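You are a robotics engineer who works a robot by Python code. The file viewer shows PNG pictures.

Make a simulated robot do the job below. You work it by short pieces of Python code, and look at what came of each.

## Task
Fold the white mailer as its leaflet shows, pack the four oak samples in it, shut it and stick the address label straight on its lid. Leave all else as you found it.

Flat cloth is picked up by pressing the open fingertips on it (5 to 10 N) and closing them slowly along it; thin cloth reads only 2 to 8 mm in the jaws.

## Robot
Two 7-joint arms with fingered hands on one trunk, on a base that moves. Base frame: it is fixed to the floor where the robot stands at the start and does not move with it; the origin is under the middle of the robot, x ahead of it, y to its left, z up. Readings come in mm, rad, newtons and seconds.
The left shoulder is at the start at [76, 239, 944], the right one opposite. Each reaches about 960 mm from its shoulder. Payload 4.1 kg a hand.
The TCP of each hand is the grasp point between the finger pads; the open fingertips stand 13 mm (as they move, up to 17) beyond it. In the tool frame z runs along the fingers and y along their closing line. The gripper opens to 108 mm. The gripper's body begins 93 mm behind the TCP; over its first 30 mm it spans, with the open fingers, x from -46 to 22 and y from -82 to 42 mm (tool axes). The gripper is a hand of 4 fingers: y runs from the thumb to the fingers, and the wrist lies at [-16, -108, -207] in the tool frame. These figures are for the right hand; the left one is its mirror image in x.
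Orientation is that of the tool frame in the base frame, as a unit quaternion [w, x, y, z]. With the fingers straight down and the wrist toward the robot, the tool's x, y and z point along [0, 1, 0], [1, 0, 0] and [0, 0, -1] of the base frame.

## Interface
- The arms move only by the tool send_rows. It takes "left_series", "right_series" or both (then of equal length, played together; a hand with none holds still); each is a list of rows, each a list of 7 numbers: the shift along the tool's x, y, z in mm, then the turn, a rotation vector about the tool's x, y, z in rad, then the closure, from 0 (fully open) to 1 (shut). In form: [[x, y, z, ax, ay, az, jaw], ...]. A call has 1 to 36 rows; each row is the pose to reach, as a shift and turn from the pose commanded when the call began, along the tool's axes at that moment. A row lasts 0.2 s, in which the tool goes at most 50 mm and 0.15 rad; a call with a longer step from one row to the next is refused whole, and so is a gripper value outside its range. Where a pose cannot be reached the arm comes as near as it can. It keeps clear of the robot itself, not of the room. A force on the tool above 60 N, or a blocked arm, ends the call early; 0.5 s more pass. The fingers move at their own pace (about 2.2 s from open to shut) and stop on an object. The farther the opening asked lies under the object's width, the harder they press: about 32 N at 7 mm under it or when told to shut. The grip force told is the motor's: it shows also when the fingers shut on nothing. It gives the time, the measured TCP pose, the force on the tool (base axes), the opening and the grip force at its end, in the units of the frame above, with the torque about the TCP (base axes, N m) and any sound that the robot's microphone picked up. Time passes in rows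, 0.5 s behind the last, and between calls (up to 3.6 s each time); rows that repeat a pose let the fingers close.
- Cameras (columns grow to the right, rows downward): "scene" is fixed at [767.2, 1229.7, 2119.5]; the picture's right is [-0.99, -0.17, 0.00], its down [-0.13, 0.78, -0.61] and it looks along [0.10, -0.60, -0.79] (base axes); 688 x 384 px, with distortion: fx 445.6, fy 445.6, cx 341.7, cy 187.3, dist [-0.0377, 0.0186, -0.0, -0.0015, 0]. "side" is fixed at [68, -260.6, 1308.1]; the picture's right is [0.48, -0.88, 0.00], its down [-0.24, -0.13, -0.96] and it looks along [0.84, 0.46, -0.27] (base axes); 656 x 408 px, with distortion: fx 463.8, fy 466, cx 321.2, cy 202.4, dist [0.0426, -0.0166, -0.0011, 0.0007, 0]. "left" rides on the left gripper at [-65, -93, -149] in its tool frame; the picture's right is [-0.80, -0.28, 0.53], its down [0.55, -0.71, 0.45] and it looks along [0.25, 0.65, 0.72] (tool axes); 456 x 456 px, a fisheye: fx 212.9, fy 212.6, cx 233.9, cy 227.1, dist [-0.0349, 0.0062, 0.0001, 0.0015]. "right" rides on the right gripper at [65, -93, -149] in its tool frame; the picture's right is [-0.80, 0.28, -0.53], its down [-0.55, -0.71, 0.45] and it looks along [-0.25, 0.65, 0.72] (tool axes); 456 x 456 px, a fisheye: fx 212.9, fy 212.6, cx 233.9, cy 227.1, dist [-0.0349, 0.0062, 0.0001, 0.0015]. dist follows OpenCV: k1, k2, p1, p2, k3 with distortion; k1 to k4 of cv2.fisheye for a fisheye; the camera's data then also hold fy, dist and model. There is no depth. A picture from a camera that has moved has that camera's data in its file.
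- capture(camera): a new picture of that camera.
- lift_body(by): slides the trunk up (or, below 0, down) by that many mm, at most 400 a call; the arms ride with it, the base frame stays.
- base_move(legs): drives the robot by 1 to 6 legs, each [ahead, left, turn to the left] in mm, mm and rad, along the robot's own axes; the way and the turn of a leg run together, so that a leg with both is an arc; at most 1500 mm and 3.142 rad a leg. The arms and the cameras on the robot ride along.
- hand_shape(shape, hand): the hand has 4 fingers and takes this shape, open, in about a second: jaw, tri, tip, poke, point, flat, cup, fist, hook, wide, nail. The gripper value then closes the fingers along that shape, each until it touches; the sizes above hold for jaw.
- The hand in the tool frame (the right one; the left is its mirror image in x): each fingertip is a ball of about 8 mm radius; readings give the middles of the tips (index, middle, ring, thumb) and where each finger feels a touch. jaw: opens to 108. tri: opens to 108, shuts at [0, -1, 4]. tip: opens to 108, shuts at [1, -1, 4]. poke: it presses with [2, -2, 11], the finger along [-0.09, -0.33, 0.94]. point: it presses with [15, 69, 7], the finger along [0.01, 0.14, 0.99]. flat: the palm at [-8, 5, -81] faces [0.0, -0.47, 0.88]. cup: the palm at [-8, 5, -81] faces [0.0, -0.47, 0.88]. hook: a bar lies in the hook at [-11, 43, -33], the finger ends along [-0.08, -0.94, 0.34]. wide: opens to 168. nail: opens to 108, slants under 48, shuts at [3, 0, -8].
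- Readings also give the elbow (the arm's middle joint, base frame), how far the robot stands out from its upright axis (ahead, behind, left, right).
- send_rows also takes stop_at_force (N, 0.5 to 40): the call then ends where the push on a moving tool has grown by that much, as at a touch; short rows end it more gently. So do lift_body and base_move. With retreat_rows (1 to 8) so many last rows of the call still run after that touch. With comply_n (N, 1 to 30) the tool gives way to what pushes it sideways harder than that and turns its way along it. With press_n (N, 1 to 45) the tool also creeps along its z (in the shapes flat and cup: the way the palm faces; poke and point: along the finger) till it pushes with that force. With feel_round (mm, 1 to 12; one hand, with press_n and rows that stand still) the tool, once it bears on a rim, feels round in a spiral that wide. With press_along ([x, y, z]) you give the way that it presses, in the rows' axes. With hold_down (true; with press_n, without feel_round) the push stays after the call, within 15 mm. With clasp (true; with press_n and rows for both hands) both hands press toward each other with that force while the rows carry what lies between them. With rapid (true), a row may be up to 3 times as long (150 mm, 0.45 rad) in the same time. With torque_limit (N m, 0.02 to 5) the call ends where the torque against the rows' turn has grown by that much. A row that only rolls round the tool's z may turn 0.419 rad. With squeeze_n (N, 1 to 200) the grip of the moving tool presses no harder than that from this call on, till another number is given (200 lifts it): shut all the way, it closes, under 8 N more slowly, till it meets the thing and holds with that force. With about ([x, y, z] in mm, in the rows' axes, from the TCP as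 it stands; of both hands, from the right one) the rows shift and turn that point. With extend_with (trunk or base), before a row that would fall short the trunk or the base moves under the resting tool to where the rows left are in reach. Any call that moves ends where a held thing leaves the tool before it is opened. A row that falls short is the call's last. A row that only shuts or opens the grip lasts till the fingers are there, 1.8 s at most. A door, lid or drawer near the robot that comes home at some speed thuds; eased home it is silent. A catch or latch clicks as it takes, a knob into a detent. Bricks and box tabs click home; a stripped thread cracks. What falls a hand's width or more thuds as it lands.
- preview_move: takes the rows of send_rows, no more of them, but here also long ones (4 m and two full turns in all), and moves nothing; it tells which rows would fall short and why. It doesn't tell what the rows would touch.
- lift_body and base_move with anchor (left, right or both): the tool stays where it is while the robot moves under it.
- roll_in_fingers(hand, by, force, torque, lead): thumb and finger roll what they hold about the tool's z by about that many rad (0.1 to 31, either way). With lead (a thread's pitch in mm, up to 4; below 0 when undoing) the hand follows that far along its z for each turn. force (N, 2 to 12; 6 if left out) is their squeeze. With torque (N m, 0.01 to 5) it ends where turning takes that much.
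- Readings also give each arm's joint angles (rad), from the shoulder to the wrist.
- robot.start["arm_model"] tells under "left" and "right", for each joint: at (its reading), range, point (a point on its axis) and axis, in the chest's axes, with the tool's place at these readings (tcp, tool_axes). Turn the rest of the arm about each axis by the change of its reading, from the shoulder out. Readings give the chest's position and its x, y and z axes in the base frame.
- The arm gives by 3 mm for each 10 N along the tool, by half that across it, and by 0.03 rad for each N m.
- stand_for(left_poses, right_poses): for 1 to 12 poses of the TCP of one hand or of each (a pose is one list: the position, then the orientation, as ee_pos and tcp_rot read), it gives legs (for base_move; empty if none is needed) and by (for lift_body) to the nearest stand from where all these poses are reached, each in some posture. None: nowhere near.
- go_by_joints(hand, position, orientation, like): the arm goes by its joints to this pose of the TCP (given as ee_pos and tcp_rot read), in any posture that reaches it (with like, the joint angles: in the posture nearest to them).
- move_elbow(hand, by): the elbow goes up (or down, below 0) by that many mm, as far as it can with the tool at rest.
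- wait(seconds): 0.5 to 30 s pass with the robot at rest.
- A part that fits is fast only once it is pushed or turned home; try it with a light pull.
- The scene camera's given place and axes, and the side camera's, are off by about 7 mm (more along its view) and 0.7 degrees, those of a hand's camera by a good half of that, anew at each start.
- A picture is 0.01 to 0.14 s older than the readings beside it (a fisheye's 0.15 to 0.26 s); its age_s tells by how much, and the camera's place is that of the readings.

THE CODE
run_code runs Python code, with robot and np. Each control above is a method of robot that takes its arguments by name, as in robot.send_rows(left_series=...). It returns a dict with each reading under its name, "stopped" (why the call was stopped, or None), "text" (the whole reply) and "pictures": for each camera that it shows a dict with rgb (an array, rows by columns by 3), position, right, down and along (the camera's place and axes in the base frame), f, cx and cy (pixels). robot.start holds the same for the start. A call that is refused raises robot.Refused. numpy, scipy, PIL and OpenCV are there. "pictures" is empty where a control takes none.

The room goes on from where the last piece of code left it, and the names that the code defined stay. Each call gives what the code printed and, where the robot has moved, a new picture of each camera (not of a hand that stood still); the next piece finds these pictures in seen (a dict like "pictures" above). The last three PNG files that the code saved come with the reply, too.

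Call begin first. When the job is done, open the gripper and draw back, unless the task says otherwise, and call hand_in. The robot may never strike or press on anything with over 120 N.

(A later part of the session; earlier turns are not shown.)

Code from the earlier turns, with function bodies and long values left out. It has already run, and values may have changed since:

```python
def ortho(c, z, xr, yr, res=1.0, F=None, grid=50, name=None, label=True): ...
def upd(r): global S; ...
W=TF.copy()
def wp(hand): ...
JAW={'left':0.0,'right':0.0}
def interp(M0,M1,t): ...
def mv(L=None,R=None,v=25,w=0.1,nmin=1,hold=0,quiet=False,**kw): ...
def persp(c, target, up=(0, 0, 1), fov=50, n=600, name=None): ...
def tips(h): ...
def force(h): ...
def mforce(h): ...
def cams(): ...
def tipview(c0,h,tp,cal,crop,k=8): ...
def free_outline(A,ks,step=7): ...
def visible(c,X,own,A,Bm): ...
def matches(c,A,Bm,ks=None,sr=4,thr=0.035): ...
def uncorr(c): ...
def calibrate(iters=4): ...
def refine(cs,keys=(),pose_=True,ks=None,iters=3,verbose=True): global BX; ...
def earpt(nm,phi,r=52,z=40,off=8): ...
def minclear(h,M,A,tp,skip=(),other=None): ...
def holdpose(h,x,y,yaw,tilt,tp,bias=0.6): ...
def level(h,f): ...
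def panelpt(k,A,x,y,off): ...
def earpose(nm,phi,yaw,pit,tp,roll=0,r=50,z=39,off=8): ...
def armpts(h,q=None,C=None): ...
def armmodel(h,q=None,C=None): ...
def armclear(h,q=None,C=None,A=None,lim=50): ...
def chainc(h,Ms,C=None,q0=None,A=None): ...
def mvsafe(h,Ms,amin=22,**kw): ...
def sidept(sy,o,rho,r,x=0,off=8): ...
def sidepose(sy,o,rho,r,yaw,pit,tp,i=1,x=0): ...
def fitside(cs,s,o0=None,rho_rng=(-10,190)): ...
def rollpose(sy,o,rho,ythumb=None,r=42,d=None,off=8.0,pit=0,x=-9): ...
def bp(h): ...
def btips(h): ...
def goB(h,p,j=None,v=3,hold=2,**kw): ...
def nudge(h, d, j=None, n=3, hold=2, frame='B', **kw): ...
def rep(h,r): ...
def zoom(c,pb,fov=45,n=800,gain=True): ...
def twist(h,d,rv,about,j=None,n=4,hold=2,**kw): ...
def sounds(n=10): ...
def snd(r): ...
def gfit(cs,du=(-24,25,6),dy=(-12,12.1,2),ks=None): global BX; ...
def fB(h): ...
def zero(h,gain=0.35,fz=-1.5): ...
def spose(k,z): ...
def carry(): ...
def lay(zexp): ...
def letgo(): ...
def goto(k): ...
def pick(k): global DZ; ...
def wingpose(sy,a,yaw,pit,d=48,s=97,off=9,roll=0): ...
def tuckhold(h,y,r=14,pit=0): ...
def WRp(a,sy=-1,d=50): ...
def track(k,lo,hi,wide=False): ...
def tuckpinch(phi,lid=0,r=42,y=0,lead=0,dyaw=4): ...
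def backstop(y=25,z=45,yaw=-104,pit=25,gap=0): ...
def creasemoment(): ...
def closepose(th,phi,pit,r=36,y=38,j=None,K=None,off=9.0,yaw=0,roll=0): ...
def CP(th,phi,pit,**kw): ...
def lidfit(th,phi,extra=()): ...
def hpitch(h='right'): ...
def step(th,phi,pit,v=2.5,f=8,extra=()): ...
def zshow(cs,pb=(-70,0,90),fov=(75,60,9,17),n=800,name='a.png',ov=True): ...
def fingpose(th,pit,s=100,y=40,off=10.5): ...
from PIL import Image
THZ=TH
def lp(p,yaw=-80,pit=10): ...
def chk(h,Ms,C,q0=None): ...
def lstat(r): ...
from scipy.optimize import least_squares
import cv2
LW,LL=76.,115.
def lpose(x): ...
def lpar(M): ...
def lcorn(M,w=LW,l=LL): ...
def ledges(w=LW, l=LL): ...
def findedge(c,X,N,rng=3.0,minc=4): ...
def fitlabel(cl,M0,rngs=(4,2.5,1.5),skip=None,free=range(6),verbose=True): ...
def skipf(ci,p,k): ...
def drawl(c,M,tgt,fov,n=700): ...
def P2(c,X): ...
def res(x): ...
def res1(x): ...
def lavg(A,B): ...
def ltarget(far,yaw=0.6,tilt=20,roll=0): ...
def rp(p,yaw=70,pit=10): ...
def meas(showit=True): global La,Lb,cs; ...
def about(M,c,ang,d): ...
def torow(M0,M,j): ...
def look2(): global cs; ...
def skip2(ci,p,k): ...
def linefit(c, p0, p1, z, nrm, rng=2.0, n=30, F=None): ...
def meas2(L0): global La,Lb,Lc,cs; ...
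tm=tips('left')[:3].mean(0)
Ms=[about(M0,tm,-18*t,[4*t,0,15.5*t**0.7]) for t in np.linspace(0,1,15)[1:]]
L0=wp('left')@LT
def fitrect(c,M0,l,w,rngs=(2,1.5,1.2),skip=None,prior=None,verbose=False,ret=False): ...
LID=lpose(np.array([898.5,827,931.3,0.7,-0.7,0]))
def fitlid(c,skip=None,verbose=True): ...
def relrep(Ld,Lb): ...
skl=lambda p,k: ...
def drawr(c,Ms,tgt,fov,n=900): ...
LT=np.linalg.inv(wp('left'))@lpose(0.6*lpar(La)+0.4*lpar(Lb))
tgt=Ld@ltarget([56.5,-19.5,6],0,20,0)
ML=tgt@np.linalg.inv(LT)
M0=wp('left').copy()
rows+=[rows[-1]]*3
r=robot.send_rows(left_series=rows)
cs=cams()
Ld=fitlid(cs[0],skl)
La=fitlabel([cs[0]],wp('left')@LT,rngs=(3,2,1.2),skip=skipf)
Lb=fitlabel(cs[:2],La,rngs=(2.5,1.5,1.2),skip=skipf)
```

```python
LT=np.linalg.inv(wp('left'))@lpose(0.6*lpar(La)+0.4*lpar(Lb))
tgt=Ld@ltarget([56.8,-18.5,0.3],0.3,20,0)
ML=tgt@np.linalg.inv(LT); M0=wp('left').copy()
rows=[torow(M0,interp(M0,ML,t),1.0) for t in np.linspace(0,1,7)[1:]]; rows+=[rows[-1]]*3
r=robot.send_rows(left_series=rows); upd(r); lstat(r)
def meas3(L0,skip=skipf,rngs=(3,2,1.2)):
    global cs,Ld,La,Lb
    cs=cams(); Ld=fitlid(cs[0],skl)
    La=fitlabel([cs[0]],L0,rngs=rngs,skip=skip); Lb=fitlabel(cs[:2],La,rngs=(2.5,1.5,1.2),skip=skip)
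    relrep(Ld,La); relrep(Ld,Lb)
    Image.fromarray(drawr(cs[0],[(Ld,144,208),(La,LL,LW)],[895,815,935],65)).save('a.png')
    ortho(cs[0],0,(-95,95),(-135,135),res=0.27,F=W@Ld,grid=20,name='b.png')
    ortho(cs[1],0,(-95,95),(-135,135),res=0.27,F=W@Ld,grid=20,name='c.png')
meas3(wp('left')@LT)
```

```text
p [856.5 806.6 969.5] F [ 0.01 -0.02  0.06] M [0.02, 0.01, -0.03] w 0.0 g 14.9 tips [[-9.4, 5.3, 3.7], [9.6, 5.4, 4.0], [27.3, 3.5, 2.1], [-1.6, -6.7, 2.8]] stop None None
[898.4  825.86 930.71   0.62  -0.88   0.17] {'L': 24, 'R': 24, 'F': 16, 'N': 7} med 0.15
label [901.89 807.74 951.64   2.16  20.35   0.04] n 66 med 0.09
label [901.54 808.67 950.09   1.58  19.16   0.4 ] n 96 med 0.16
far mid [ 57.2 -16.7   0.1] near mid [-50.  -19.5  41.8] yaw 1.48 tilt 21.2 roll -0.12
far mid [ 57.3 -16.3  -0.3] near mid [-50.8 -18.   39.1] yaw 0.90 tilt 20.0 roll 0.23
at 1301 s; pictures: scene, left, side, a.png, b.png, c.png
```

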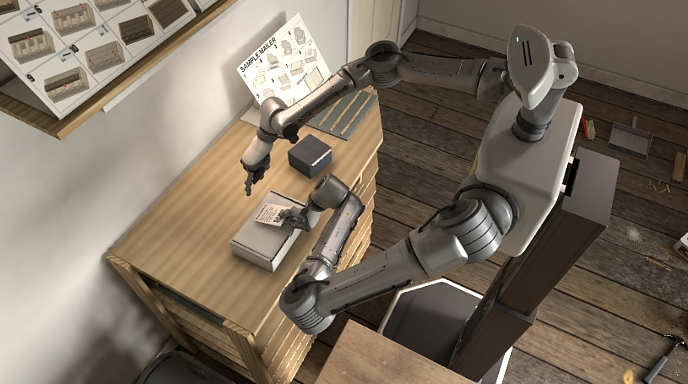

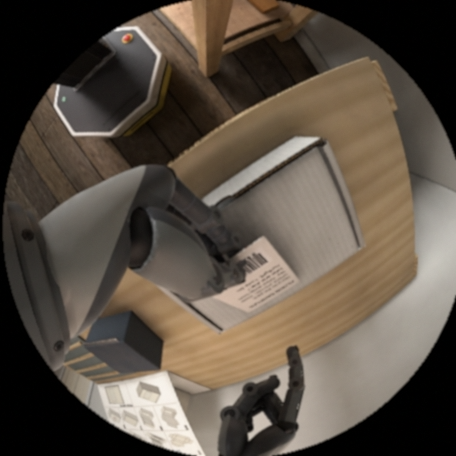

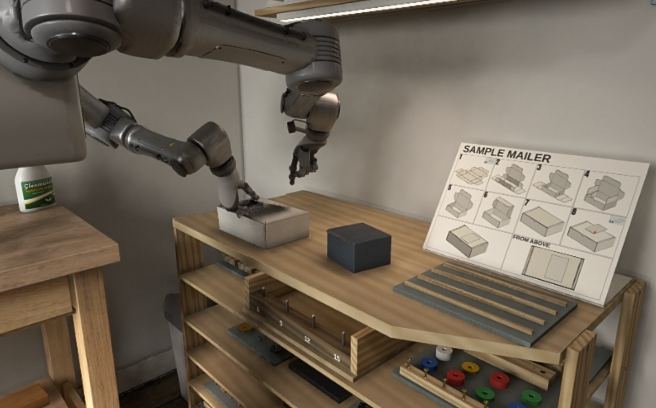

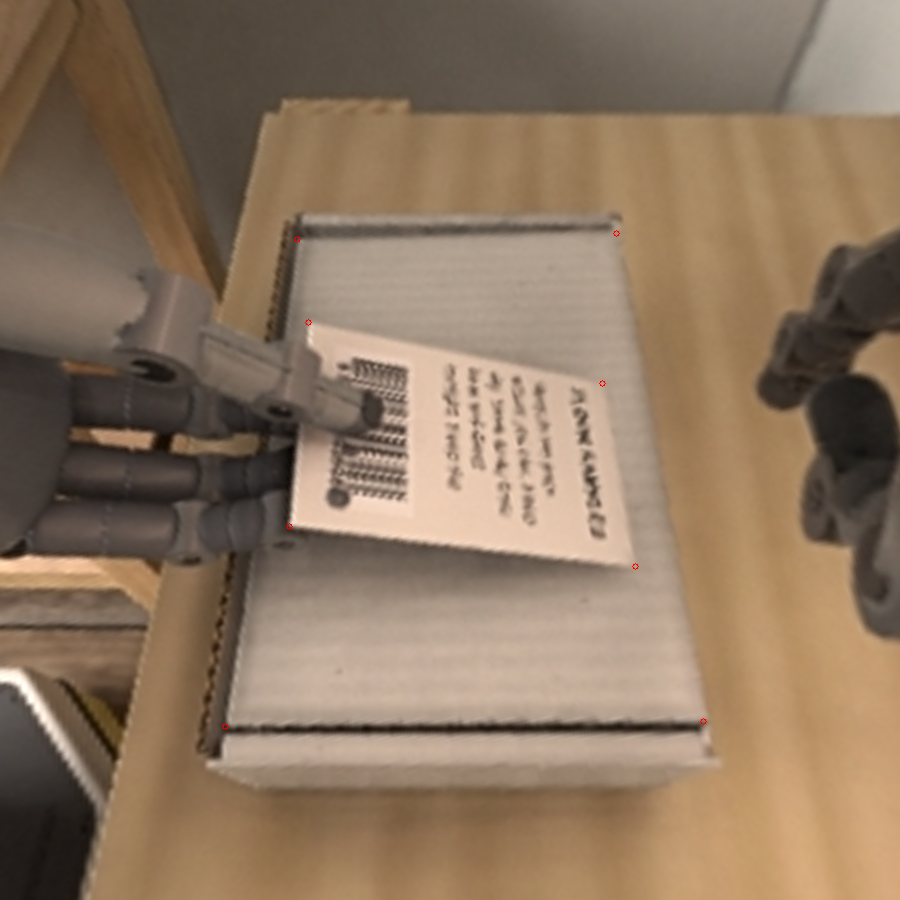

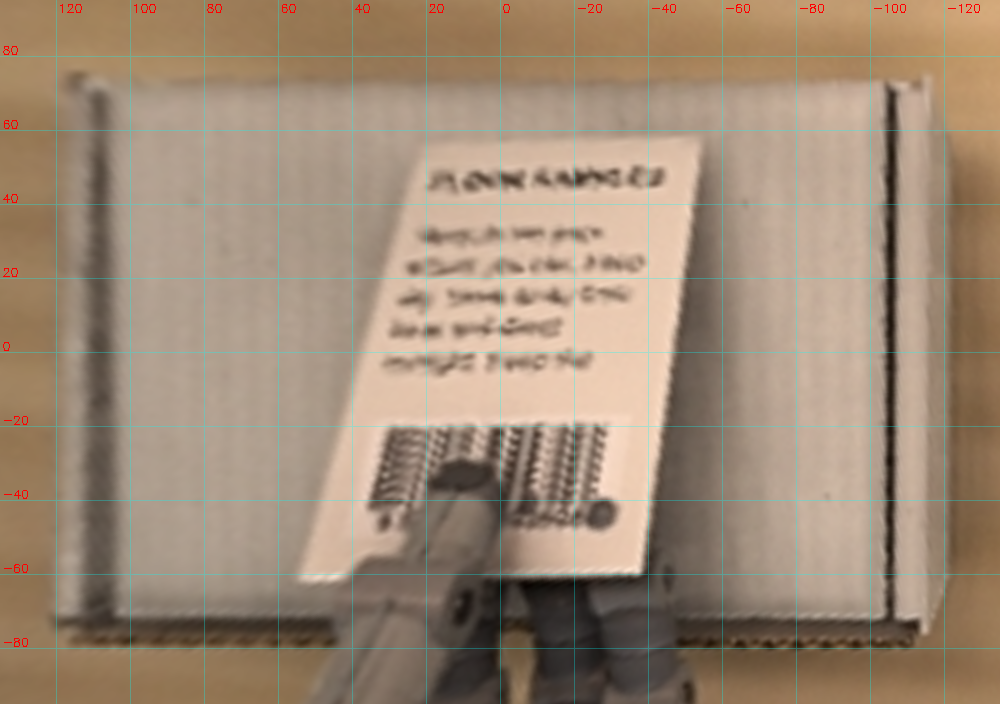

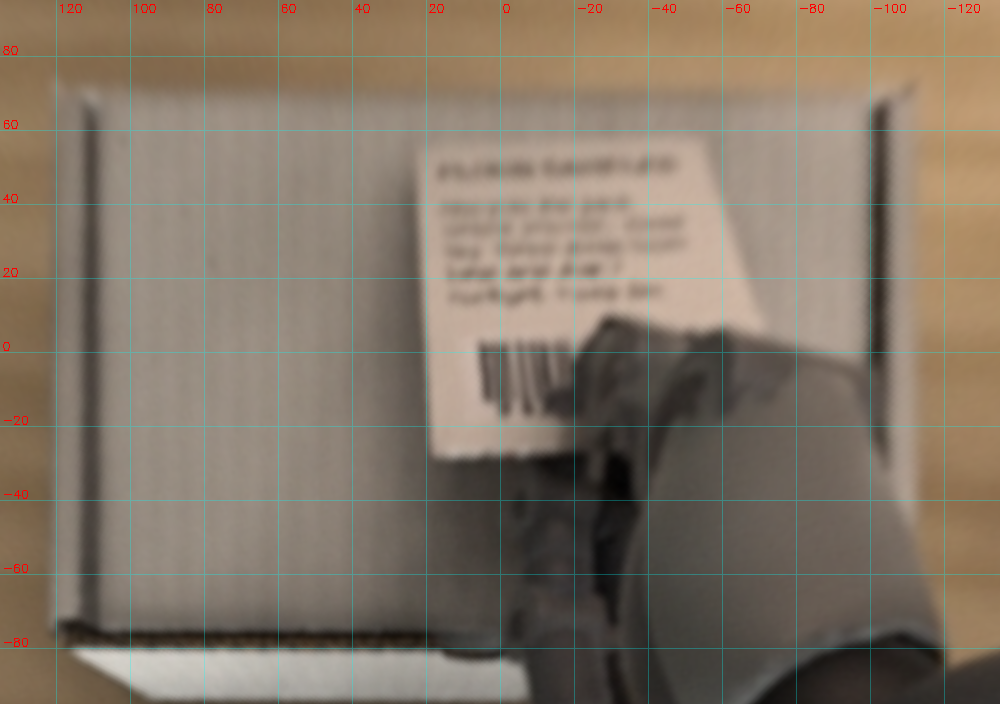

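```python
r=nudge('left',[0,0,-2.3],1.0,n=2,hold=2); lstat(r)
rows=[[0,-1.0*k,0,0,0,0,1-0.025*k] for k in range(1,5)]+[[0,-4,0,0,0,0,0.9]]*6
r=robot.send_rows(left_series=rows); upd(r); JAW['left']=0.9
lstat(r); print(np.round(tips('left'),1))
meas3(La)
```

```text
L [-40.7 -22.9 106.2] w 0.0 F [-0.4 -0.4  0.3] stop None touch [[-38.4, -14.0, 105.4], [-36.6, -31.4, 105.5], [-37.8, -49.7, 107.1], [-37.8, -21.2, 105.3]]
p [856.  805.8 967.2] F [0.09 0.06 0.32] M [-0.03, 0.04, -0.04] w 0.0 g 14.6 tips [[-9.4, 5.3, 3.7], [9.6, 5.4, 4.0], [27.5, 2.8, -0.6], [-1.1, -6.7, 1.9]] stop None None
p [856.5 804.8 970.6] F [ 0.14 -0.09  0.06] M [-0.02, 0.03, 0.0] w 11.4 g 0.0 tips [[-8.8, 12.8, 4.0], [10.3, 12.6, 4.0], [28.0, 14.3, 0.9], [0.2, -13.8, 3.3]] stop None None
[[854.8 814.5 958. ]
 [856.  795.5 956.7]
 [853.6 777.7 954.9]
 [865.1 804.2 982. ]]
[898.45 825.84 930.72   0.62  -0.88   0.16] {'L': 24, 'R': 24, 'F': 14, 'N': 7} med 0.15
label [900.98 807.76 949.33   2.9   19.8    0.66] n 66 med 0.1
label [900.91 809.13 946.96   1.81  17.94   1.15] n 109 med 0.14
far mid [ 56.4 -16.   -1.7] near mid [-51.1 -20.2  38.9] yaw 2.24 tilt 20.7 roll 0.53
far mid [ 56.9 -15.6  -2.3] near mid [-51.9 -17.8  34.8] yaw 1.15 tilt 18.8 roll 1.00
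at 1307 s; pictures: scene, left, side, a.png, b.png, c.png
```

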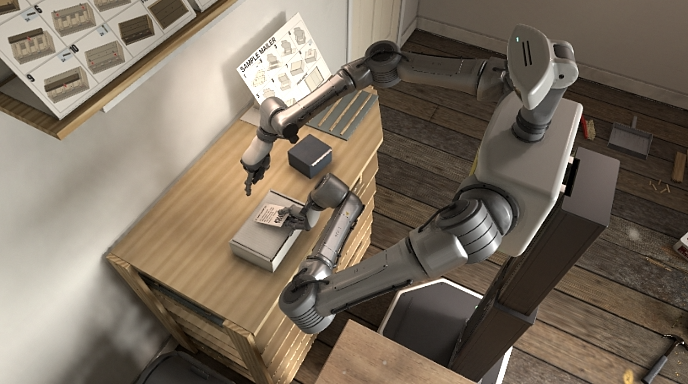

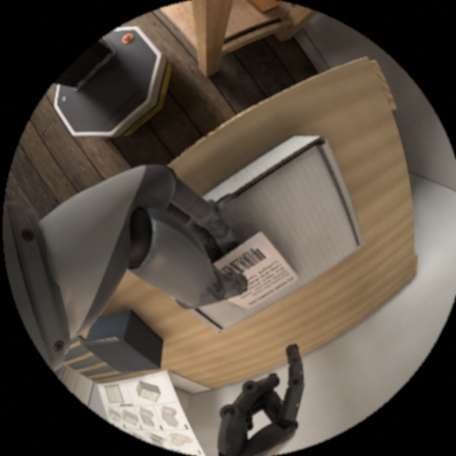

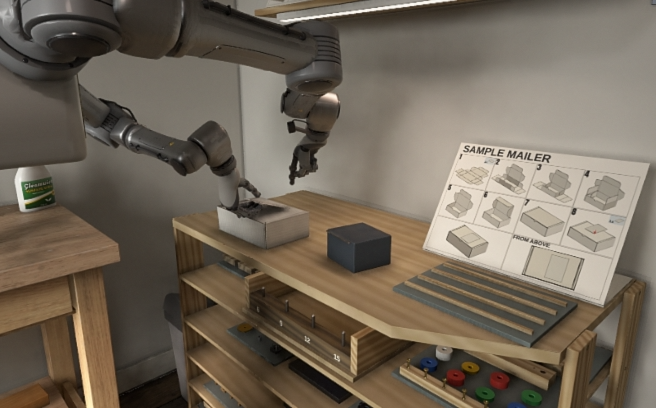

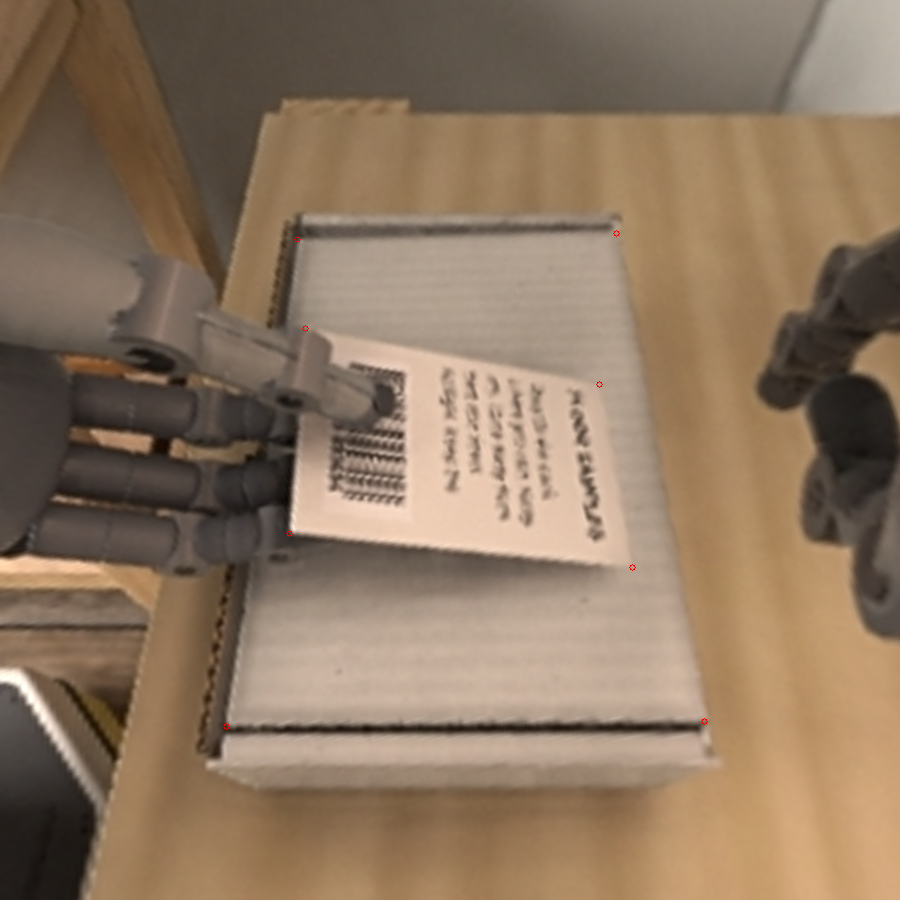

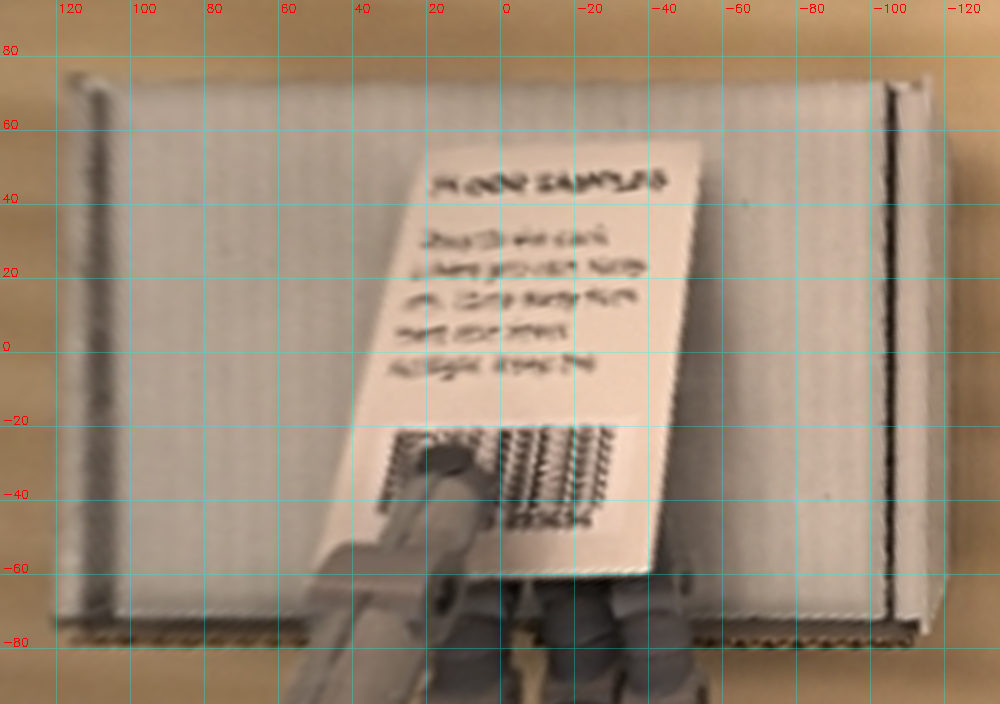

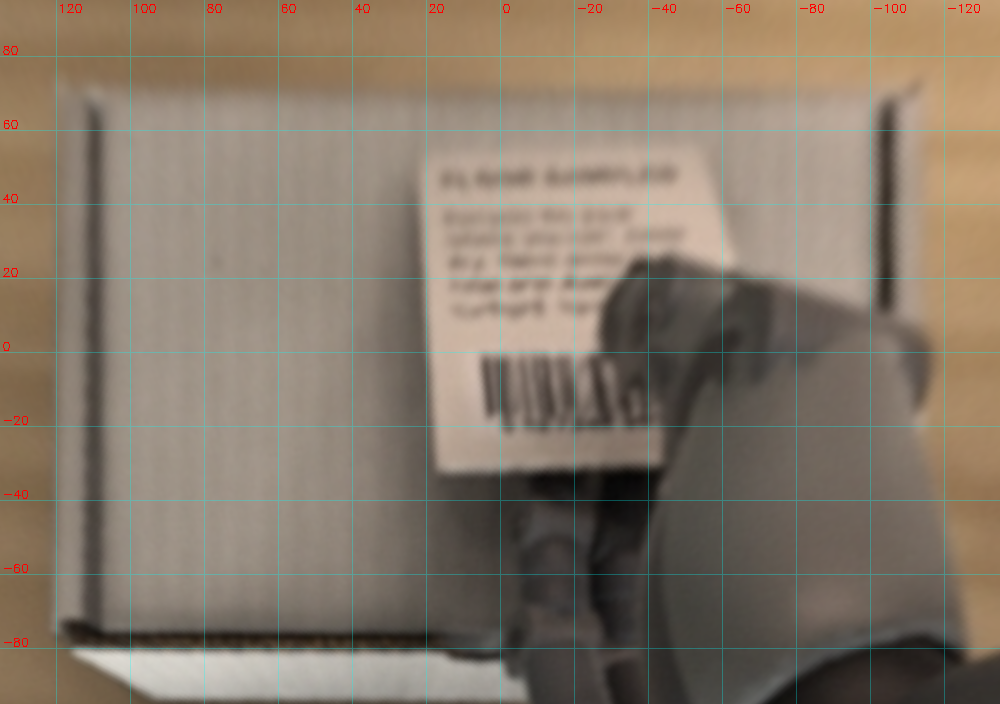

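```python
M0=wp('left').copy(); tm=tips('left')[:3].mean(0); print(np.round(tm,1))
Ms=[about(M0,tm,19*t,[-2.5*t,1.8*t,-8.5*t**1.5]) for t in np.linspace(0,1,15)[1:]]
rows=[torow(M0,M,0.9) for M in Ms]; rows+= [rows[-1]]*3
r=robot.send_rows(left_series=rows,stop_at_force=2.5); upd(r); lstat(r); print(r.get('left_touch')); print(np.round(tips('left'),1))
def skip3(ci,p,k):
    if ci==0: return (k=='L' and -50<p[0]<-5)
    if ci==1: return (k=='N' and p[1]<-15) or (k=='R' and p[0]<5)
    return False
meas3(Ld@ltarget([56.5,-17,-1],1,15,0),skip3,(4,3,2,1.2))
im=Image.fromarray(cs[3]['rgb']); im.crop((200,160,320,250)).resize((1120,840),Image.BICUBIC).save('a.png')
```

```text
[854.8 795.9 956.5]
p [857.8 806.3 961.5] F [ 0.05 -0.09 -0.1 ] M [0.01, 0.0, -0.02] w 11.4 g 0.0 tips [[-8.8, 12.8, 4.0], [10.3, 12.6, 4.0], [28.0, 14.3, 0.9], [0.2, -13.8, 3.3]] stop None None
None
[[852.  816.2 950. ]
 [852.8 797.1 948.4]
 [850.  779.3 947.6]
 [869.5 805.9 969.5]]
[898.28 825.81 931.09   0.68  -0.88   0.13] {'L': 24, 'R': 24, 'F': 14, 'N': 4} med 0.16
label [902.48 808.84 944.61   1.23  14.65   0.68] n 66 med 0.09
label [902.24 809.71 943.07   1.39  14.92   1.38] n 96 med 0.17
far mid [ 59.6 -16.5  -1.9] near mid [-51.2 -17.5  28.9] yaw 0.51 tilt 15.5 roll 0.55
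far mid [ 59.3 -15.5  -3.7] near mid [-51.4 -16.8  27.6] yaw 0.67 tilt 15.8 roll 1.26
at 1311 s; pictures: scene, left, side, b.png, c.png, a.png
```

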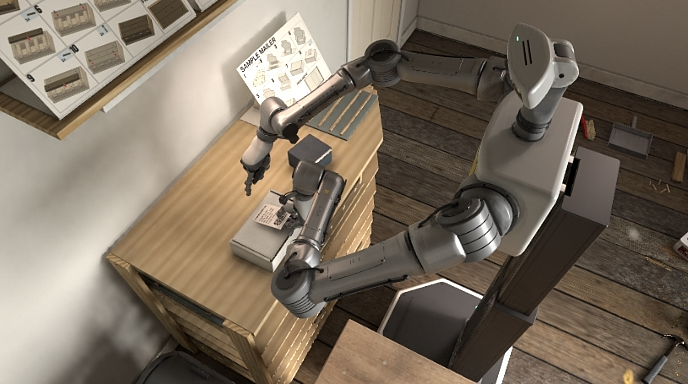

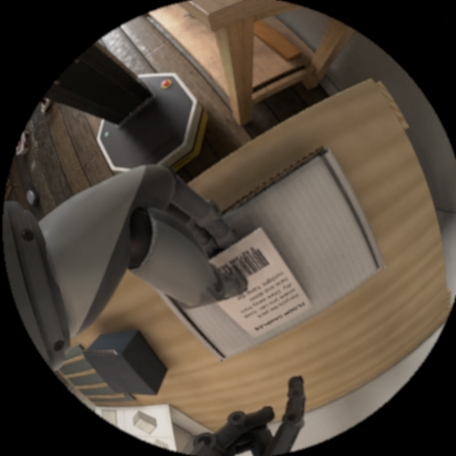

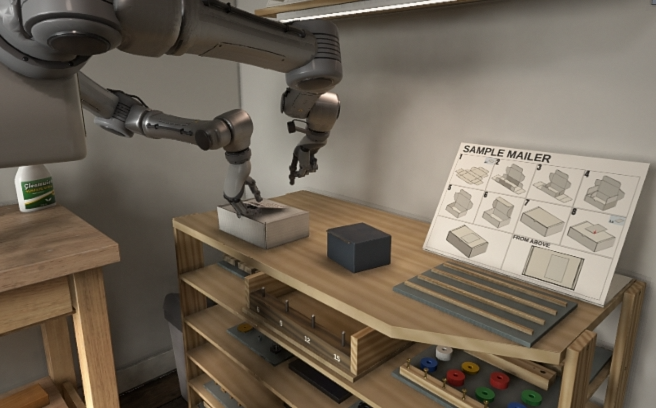

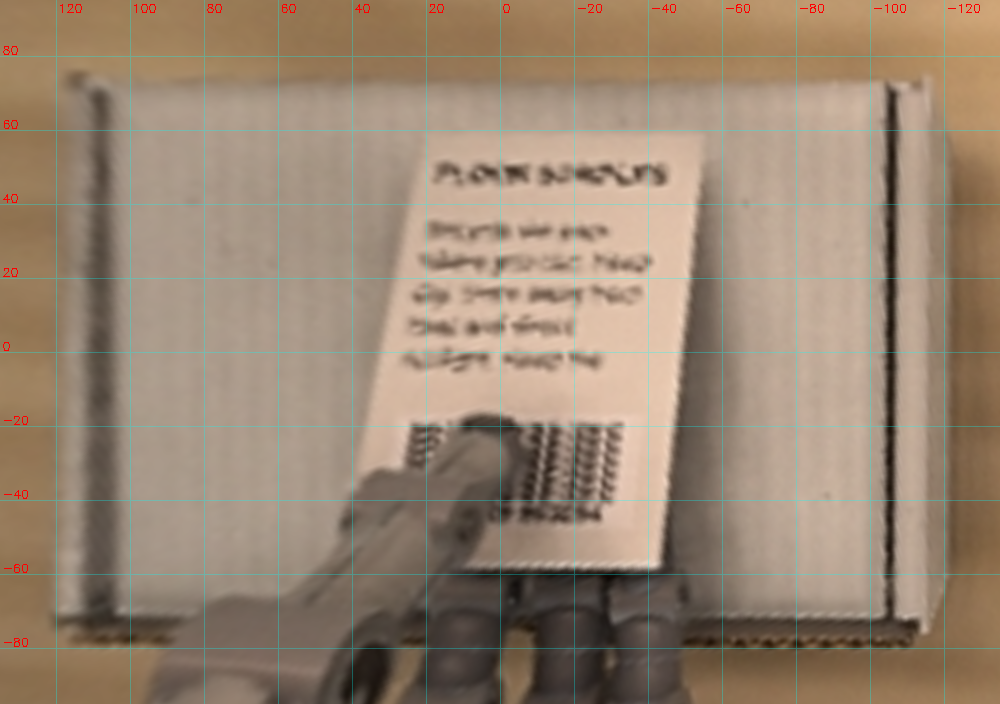

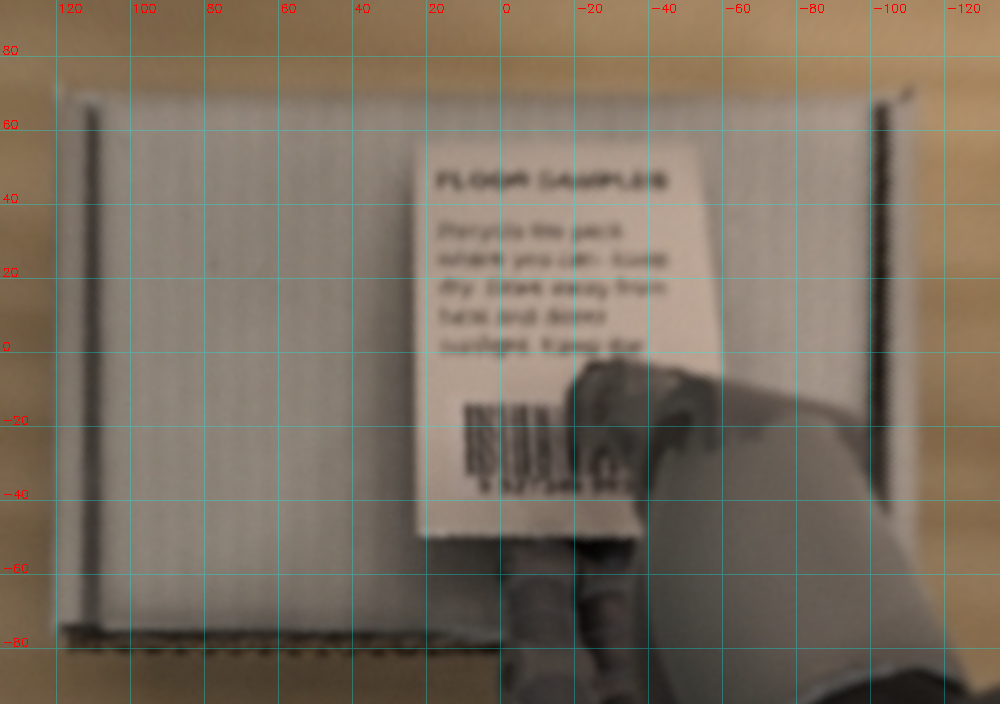

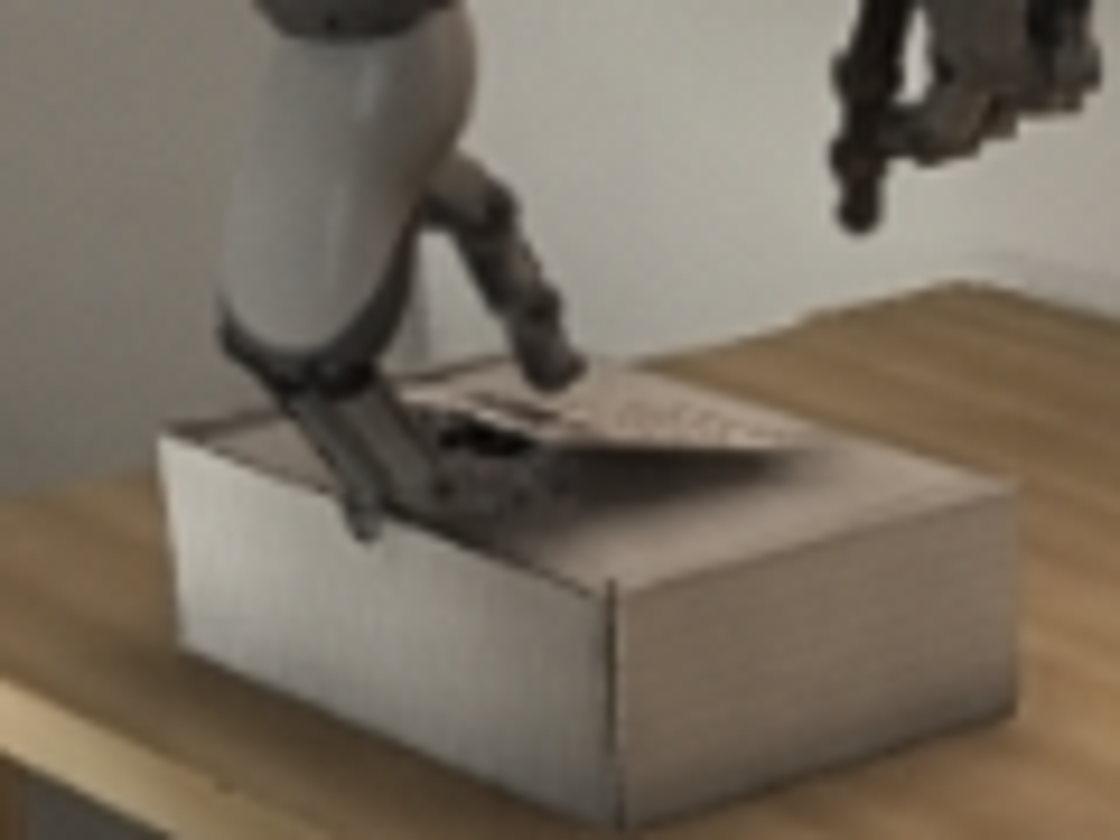

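```python
r=mv(R=rp([950,809,975],70,0),v=12,hold=1,quiet=True)
r=mv(R=rp([947,809,950],70,0),v=8,hold=2,quiet=True)
print('R tip',np.round(tips('right')[0],1),np.round(mforce('right'),2))
t=tips('right')[0]
r=nudge('right',[947-t[0],809-t[1],945.0-t[2]],None,n=2,hold=3); print('R tip',np.round(tips('right')[0],1),np.round(mforce('right'),2))
for k in range(6):
    f=mforce('right')
    if f[2]>0.6 or r.get('right_touch'): break
    r=nudge('right',[0,0,-1.3],None,n=1,hold=3); print('R tip',np.round(tips('right')[0],1),np.round(mforce('right'),2))
r=robot.send_rows(right_series=[[0,0,0,0,0,0,0.0]]*3,press_n=1.5,press_along=[0,0,1],hold_down=True); upd(r)
print(r['stopped'],'R tip',np.round(tips('right')[0],1),np.round(mforce('right'),2))
M0=wp('left').copy()
ds=[2,4.5,7,9.5,12,14.5,17,19.5,22,25,28]
Ms=[]
for d in ds:
    N=M0.copy(); N[:3,3]+=np.array([-d,-d*0.012,0.0]); Ms.append(N)
rows=[torow(M0,M,0.9) for M in Ms]; rows+=[rows[-1]]*2
r=robot.send_rows(left_series=rows); upd(r); lstat(r); print(np.round(tips('left'),1))
print('R tip',np.round(tips('right')[0],1),np.round(mforce('right'),2),r.get('heard'))
cs=cams()
Image.fromarray(np.hstack([persp(cs[0],[890,810,935],fov=70,n=700)['rgb'],persp(cs[1],[890,810,935],fov=55,n=700)['rgb']])).save('a.png')
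ortho(cs[0],0,(-95,95),(-135,135),res=0.27,F=W@Ld,grid=20,name='b.png')
o=ortho(cs[1],0,(-95,95),(-135,135),res=0.27,F=W@Ld,grid=20,name='c.png')
```

```text
R tip [945.4 811.  948.1] [0.1  0.04 0.07]
R [ 40.3 -90.7  84.8] w 0.0 F [ 0.5  1.  -1.2] stop None touch []
R tip [946.5 808.6 945.3] [-0.26 -0.29  0.09]
R [ 40.7 -90.1  82.4] w 0.0 F [0.5 0.2 0.5] stop None touch []
R tip [947.  809.2 942.9] [-0.06  0.02  0.09]
R [ 40.7 -91.2  81.9] w 0.0 F [ 0.2 -0.8  0.6] stop None touch [[48.4, -23.2, 75.4], None, None, None]
R tip [947.  808.1 942.4] [ 0.16 -0.12  0.58]
None R tip [947.5 807.9 943.3] [0.17 0.09 1.94]
p [831.1 808.3 961.6] F [-0.24  0.13  0.04] M [0.0, -0.02, 0.0] w 11.4 g 0.1 tips [[-8.8, 12.8, 4.0], [10.3, 12.6, 4.0], [28.0, 14.3, 0.9], [0.2, -13.8, 3.3]] stop None None
[[825.4 817.9 950.1]
 [826.1 798.9 948.5]
 [823.3 781.1 947.7]
 [842.9 807.7 969.6]]
R tip [948.3 809.4 939.6] [-0.03  0.06  1.18] None
at 1331 s; pictures: scene, right, left, side, a.png, b.png, c.png
```

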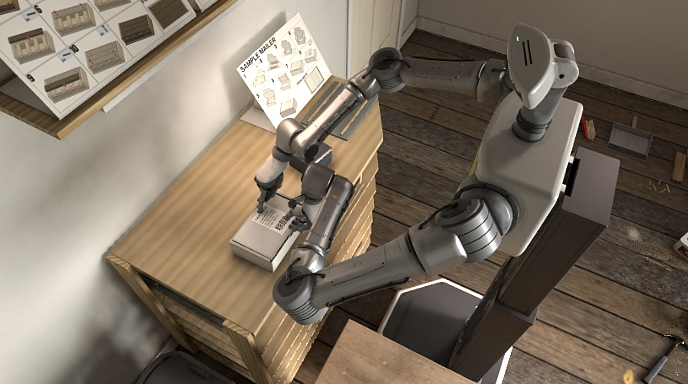

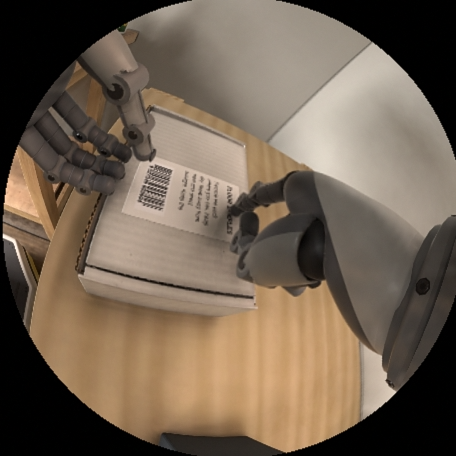

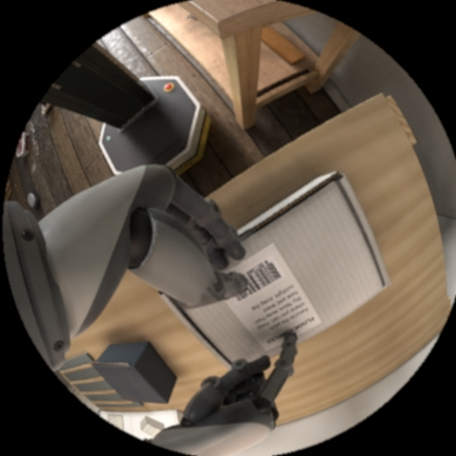

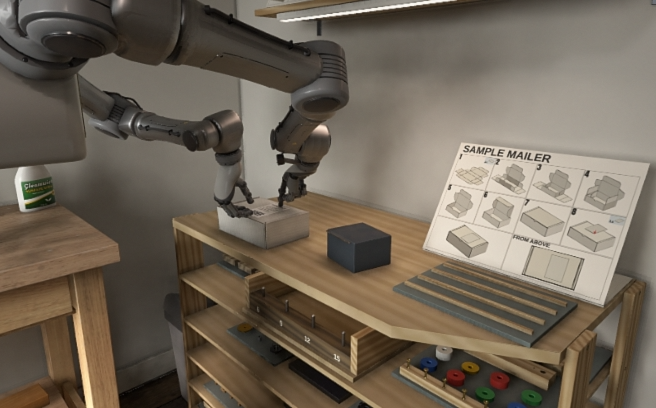

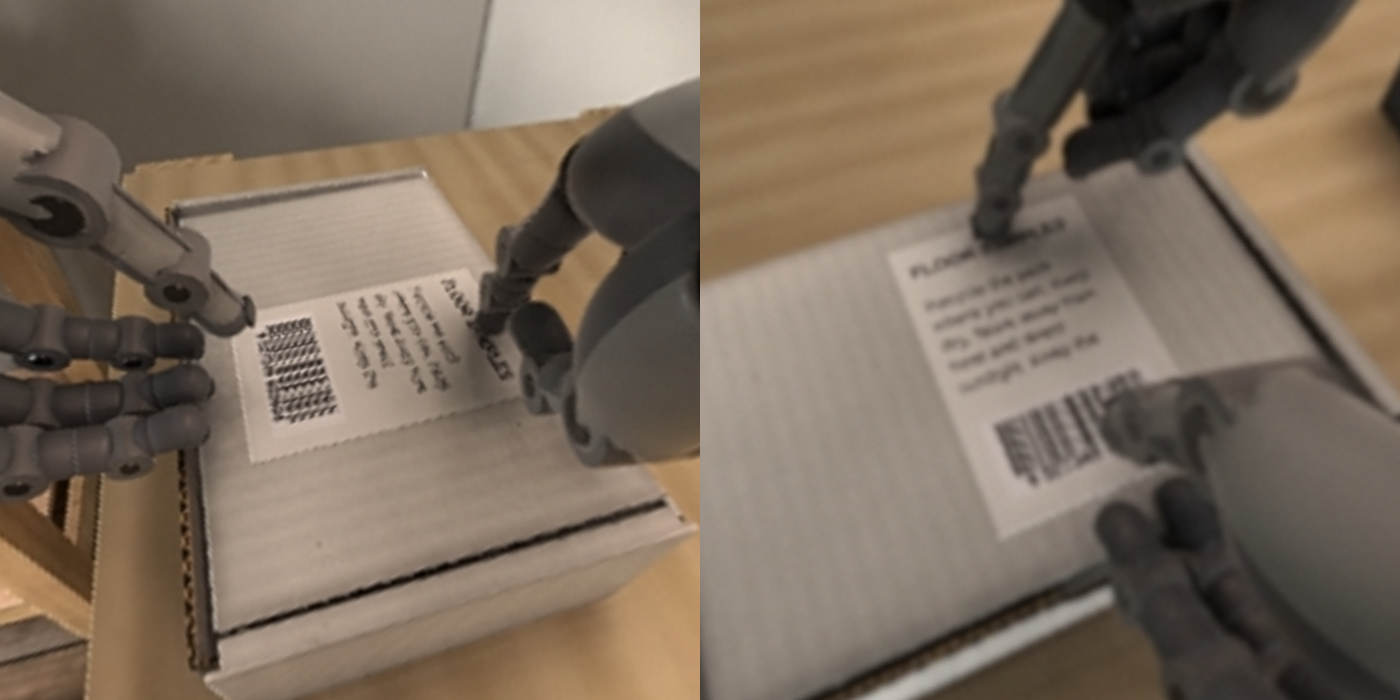

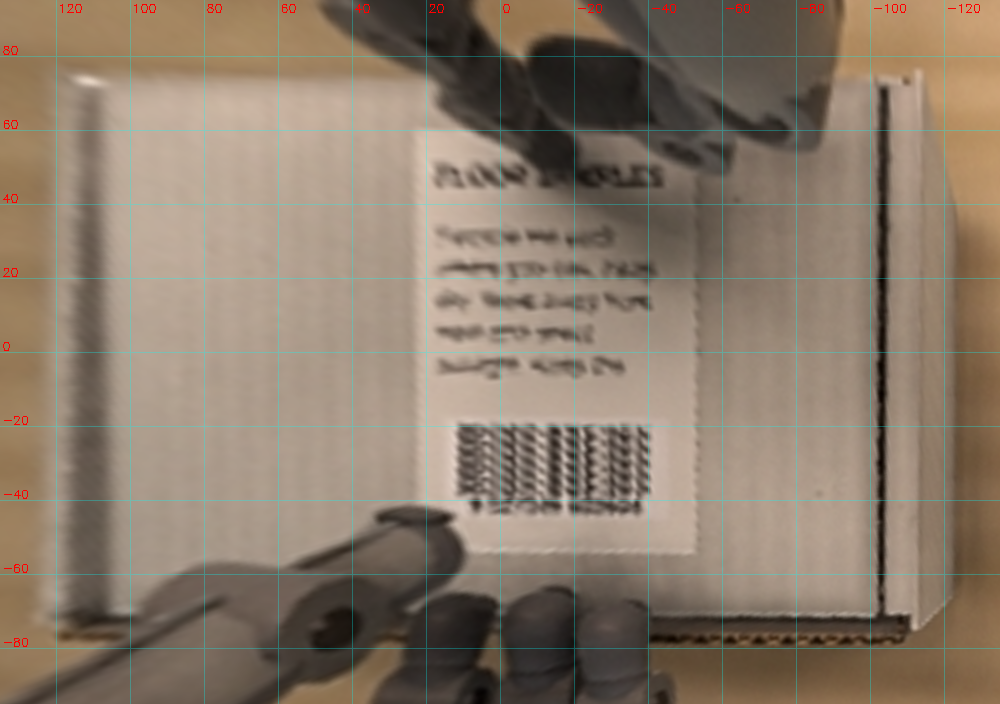

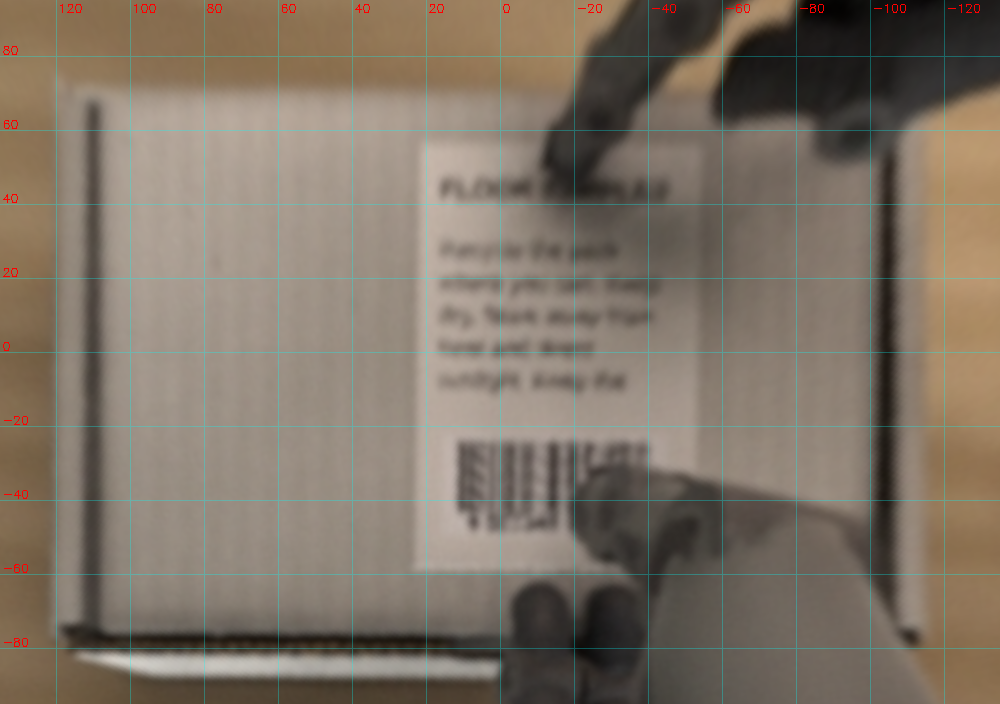

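```python
r=mv(L=[(THZ([800,815,985],0,40),0.9),(THZ([790,850,1050],0,35),0.9)],v=12,quiet=True)
def pressat(f,n=7):
    r=robot.send_rows(right_series=[[0,0,0,0,0,0,0.0]]*n,press_n=f,press_along=[0,0,1]); upd(r)
    print('press',f,r['stopped'],'tip',np.round(tips('right')[0],1),'F',np.round(force('right'),1),np.round(mforce('right'),1),r.get('heard'))
    return r
r=pressat(5); r=pressat(8)
r=nudge('right',[0,0,10],None,n=2,hold=0)
c=(Ld@np.array([1.5,-17,0,1]))[:3]; print(c)
r=mv(R=[rp([c[0],c[1],950],70,0),rp([c[0],c[1],941],70,0)],v=10,hold=1,quiet=True)
r=pressat(3); r=pressat(6); r=pressat(9)
cs=cams()
Image.fromarray(np.hstack([persp(cs[0],[890,810,935],fov=70,n=700)['rgb'],persp(cs[1],[890,810,935],fov=55,n=700)['rgb']])).save('a.png')
im=Image.fromarray(cs[3]['rgb']); im.crop((200,160,320,250)).resize((1120,840),Image.BICUBIC).save('b.png')
```

```text
press 5 None tip [947.9 808.5 940. ] F [-0.1 -0.6  5.9] [-0.6 -1.5  5.2] None
press 8 None tip [948.5 808.5 939.3] F [-0.  -1.9  8.2] [-0.2 -1.4  7.2] None
R [ 40.3 -89.5  83.1] w 0.0 F [0.1 0.6 0. ] stop None touch []
[899.981 808.833 931.08 ]
press 3 None tip [899.6 809.1 938.8] F [-0.5 -0.8  3.4] [ 0.3 -0.   2.7] None
press 6 None tip [900.5 809.  938.6] F [-0.9 -0.9  5.2] [-0.9 -1.2  5.6] None
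press 9 None tip [901.1 809.7 938.2] F [-1.5 -2.2  9.4] [-1.2 -2.2 10.1] None
at 1350 s; pictures: scene, right, left, side, a.png, b.png
```

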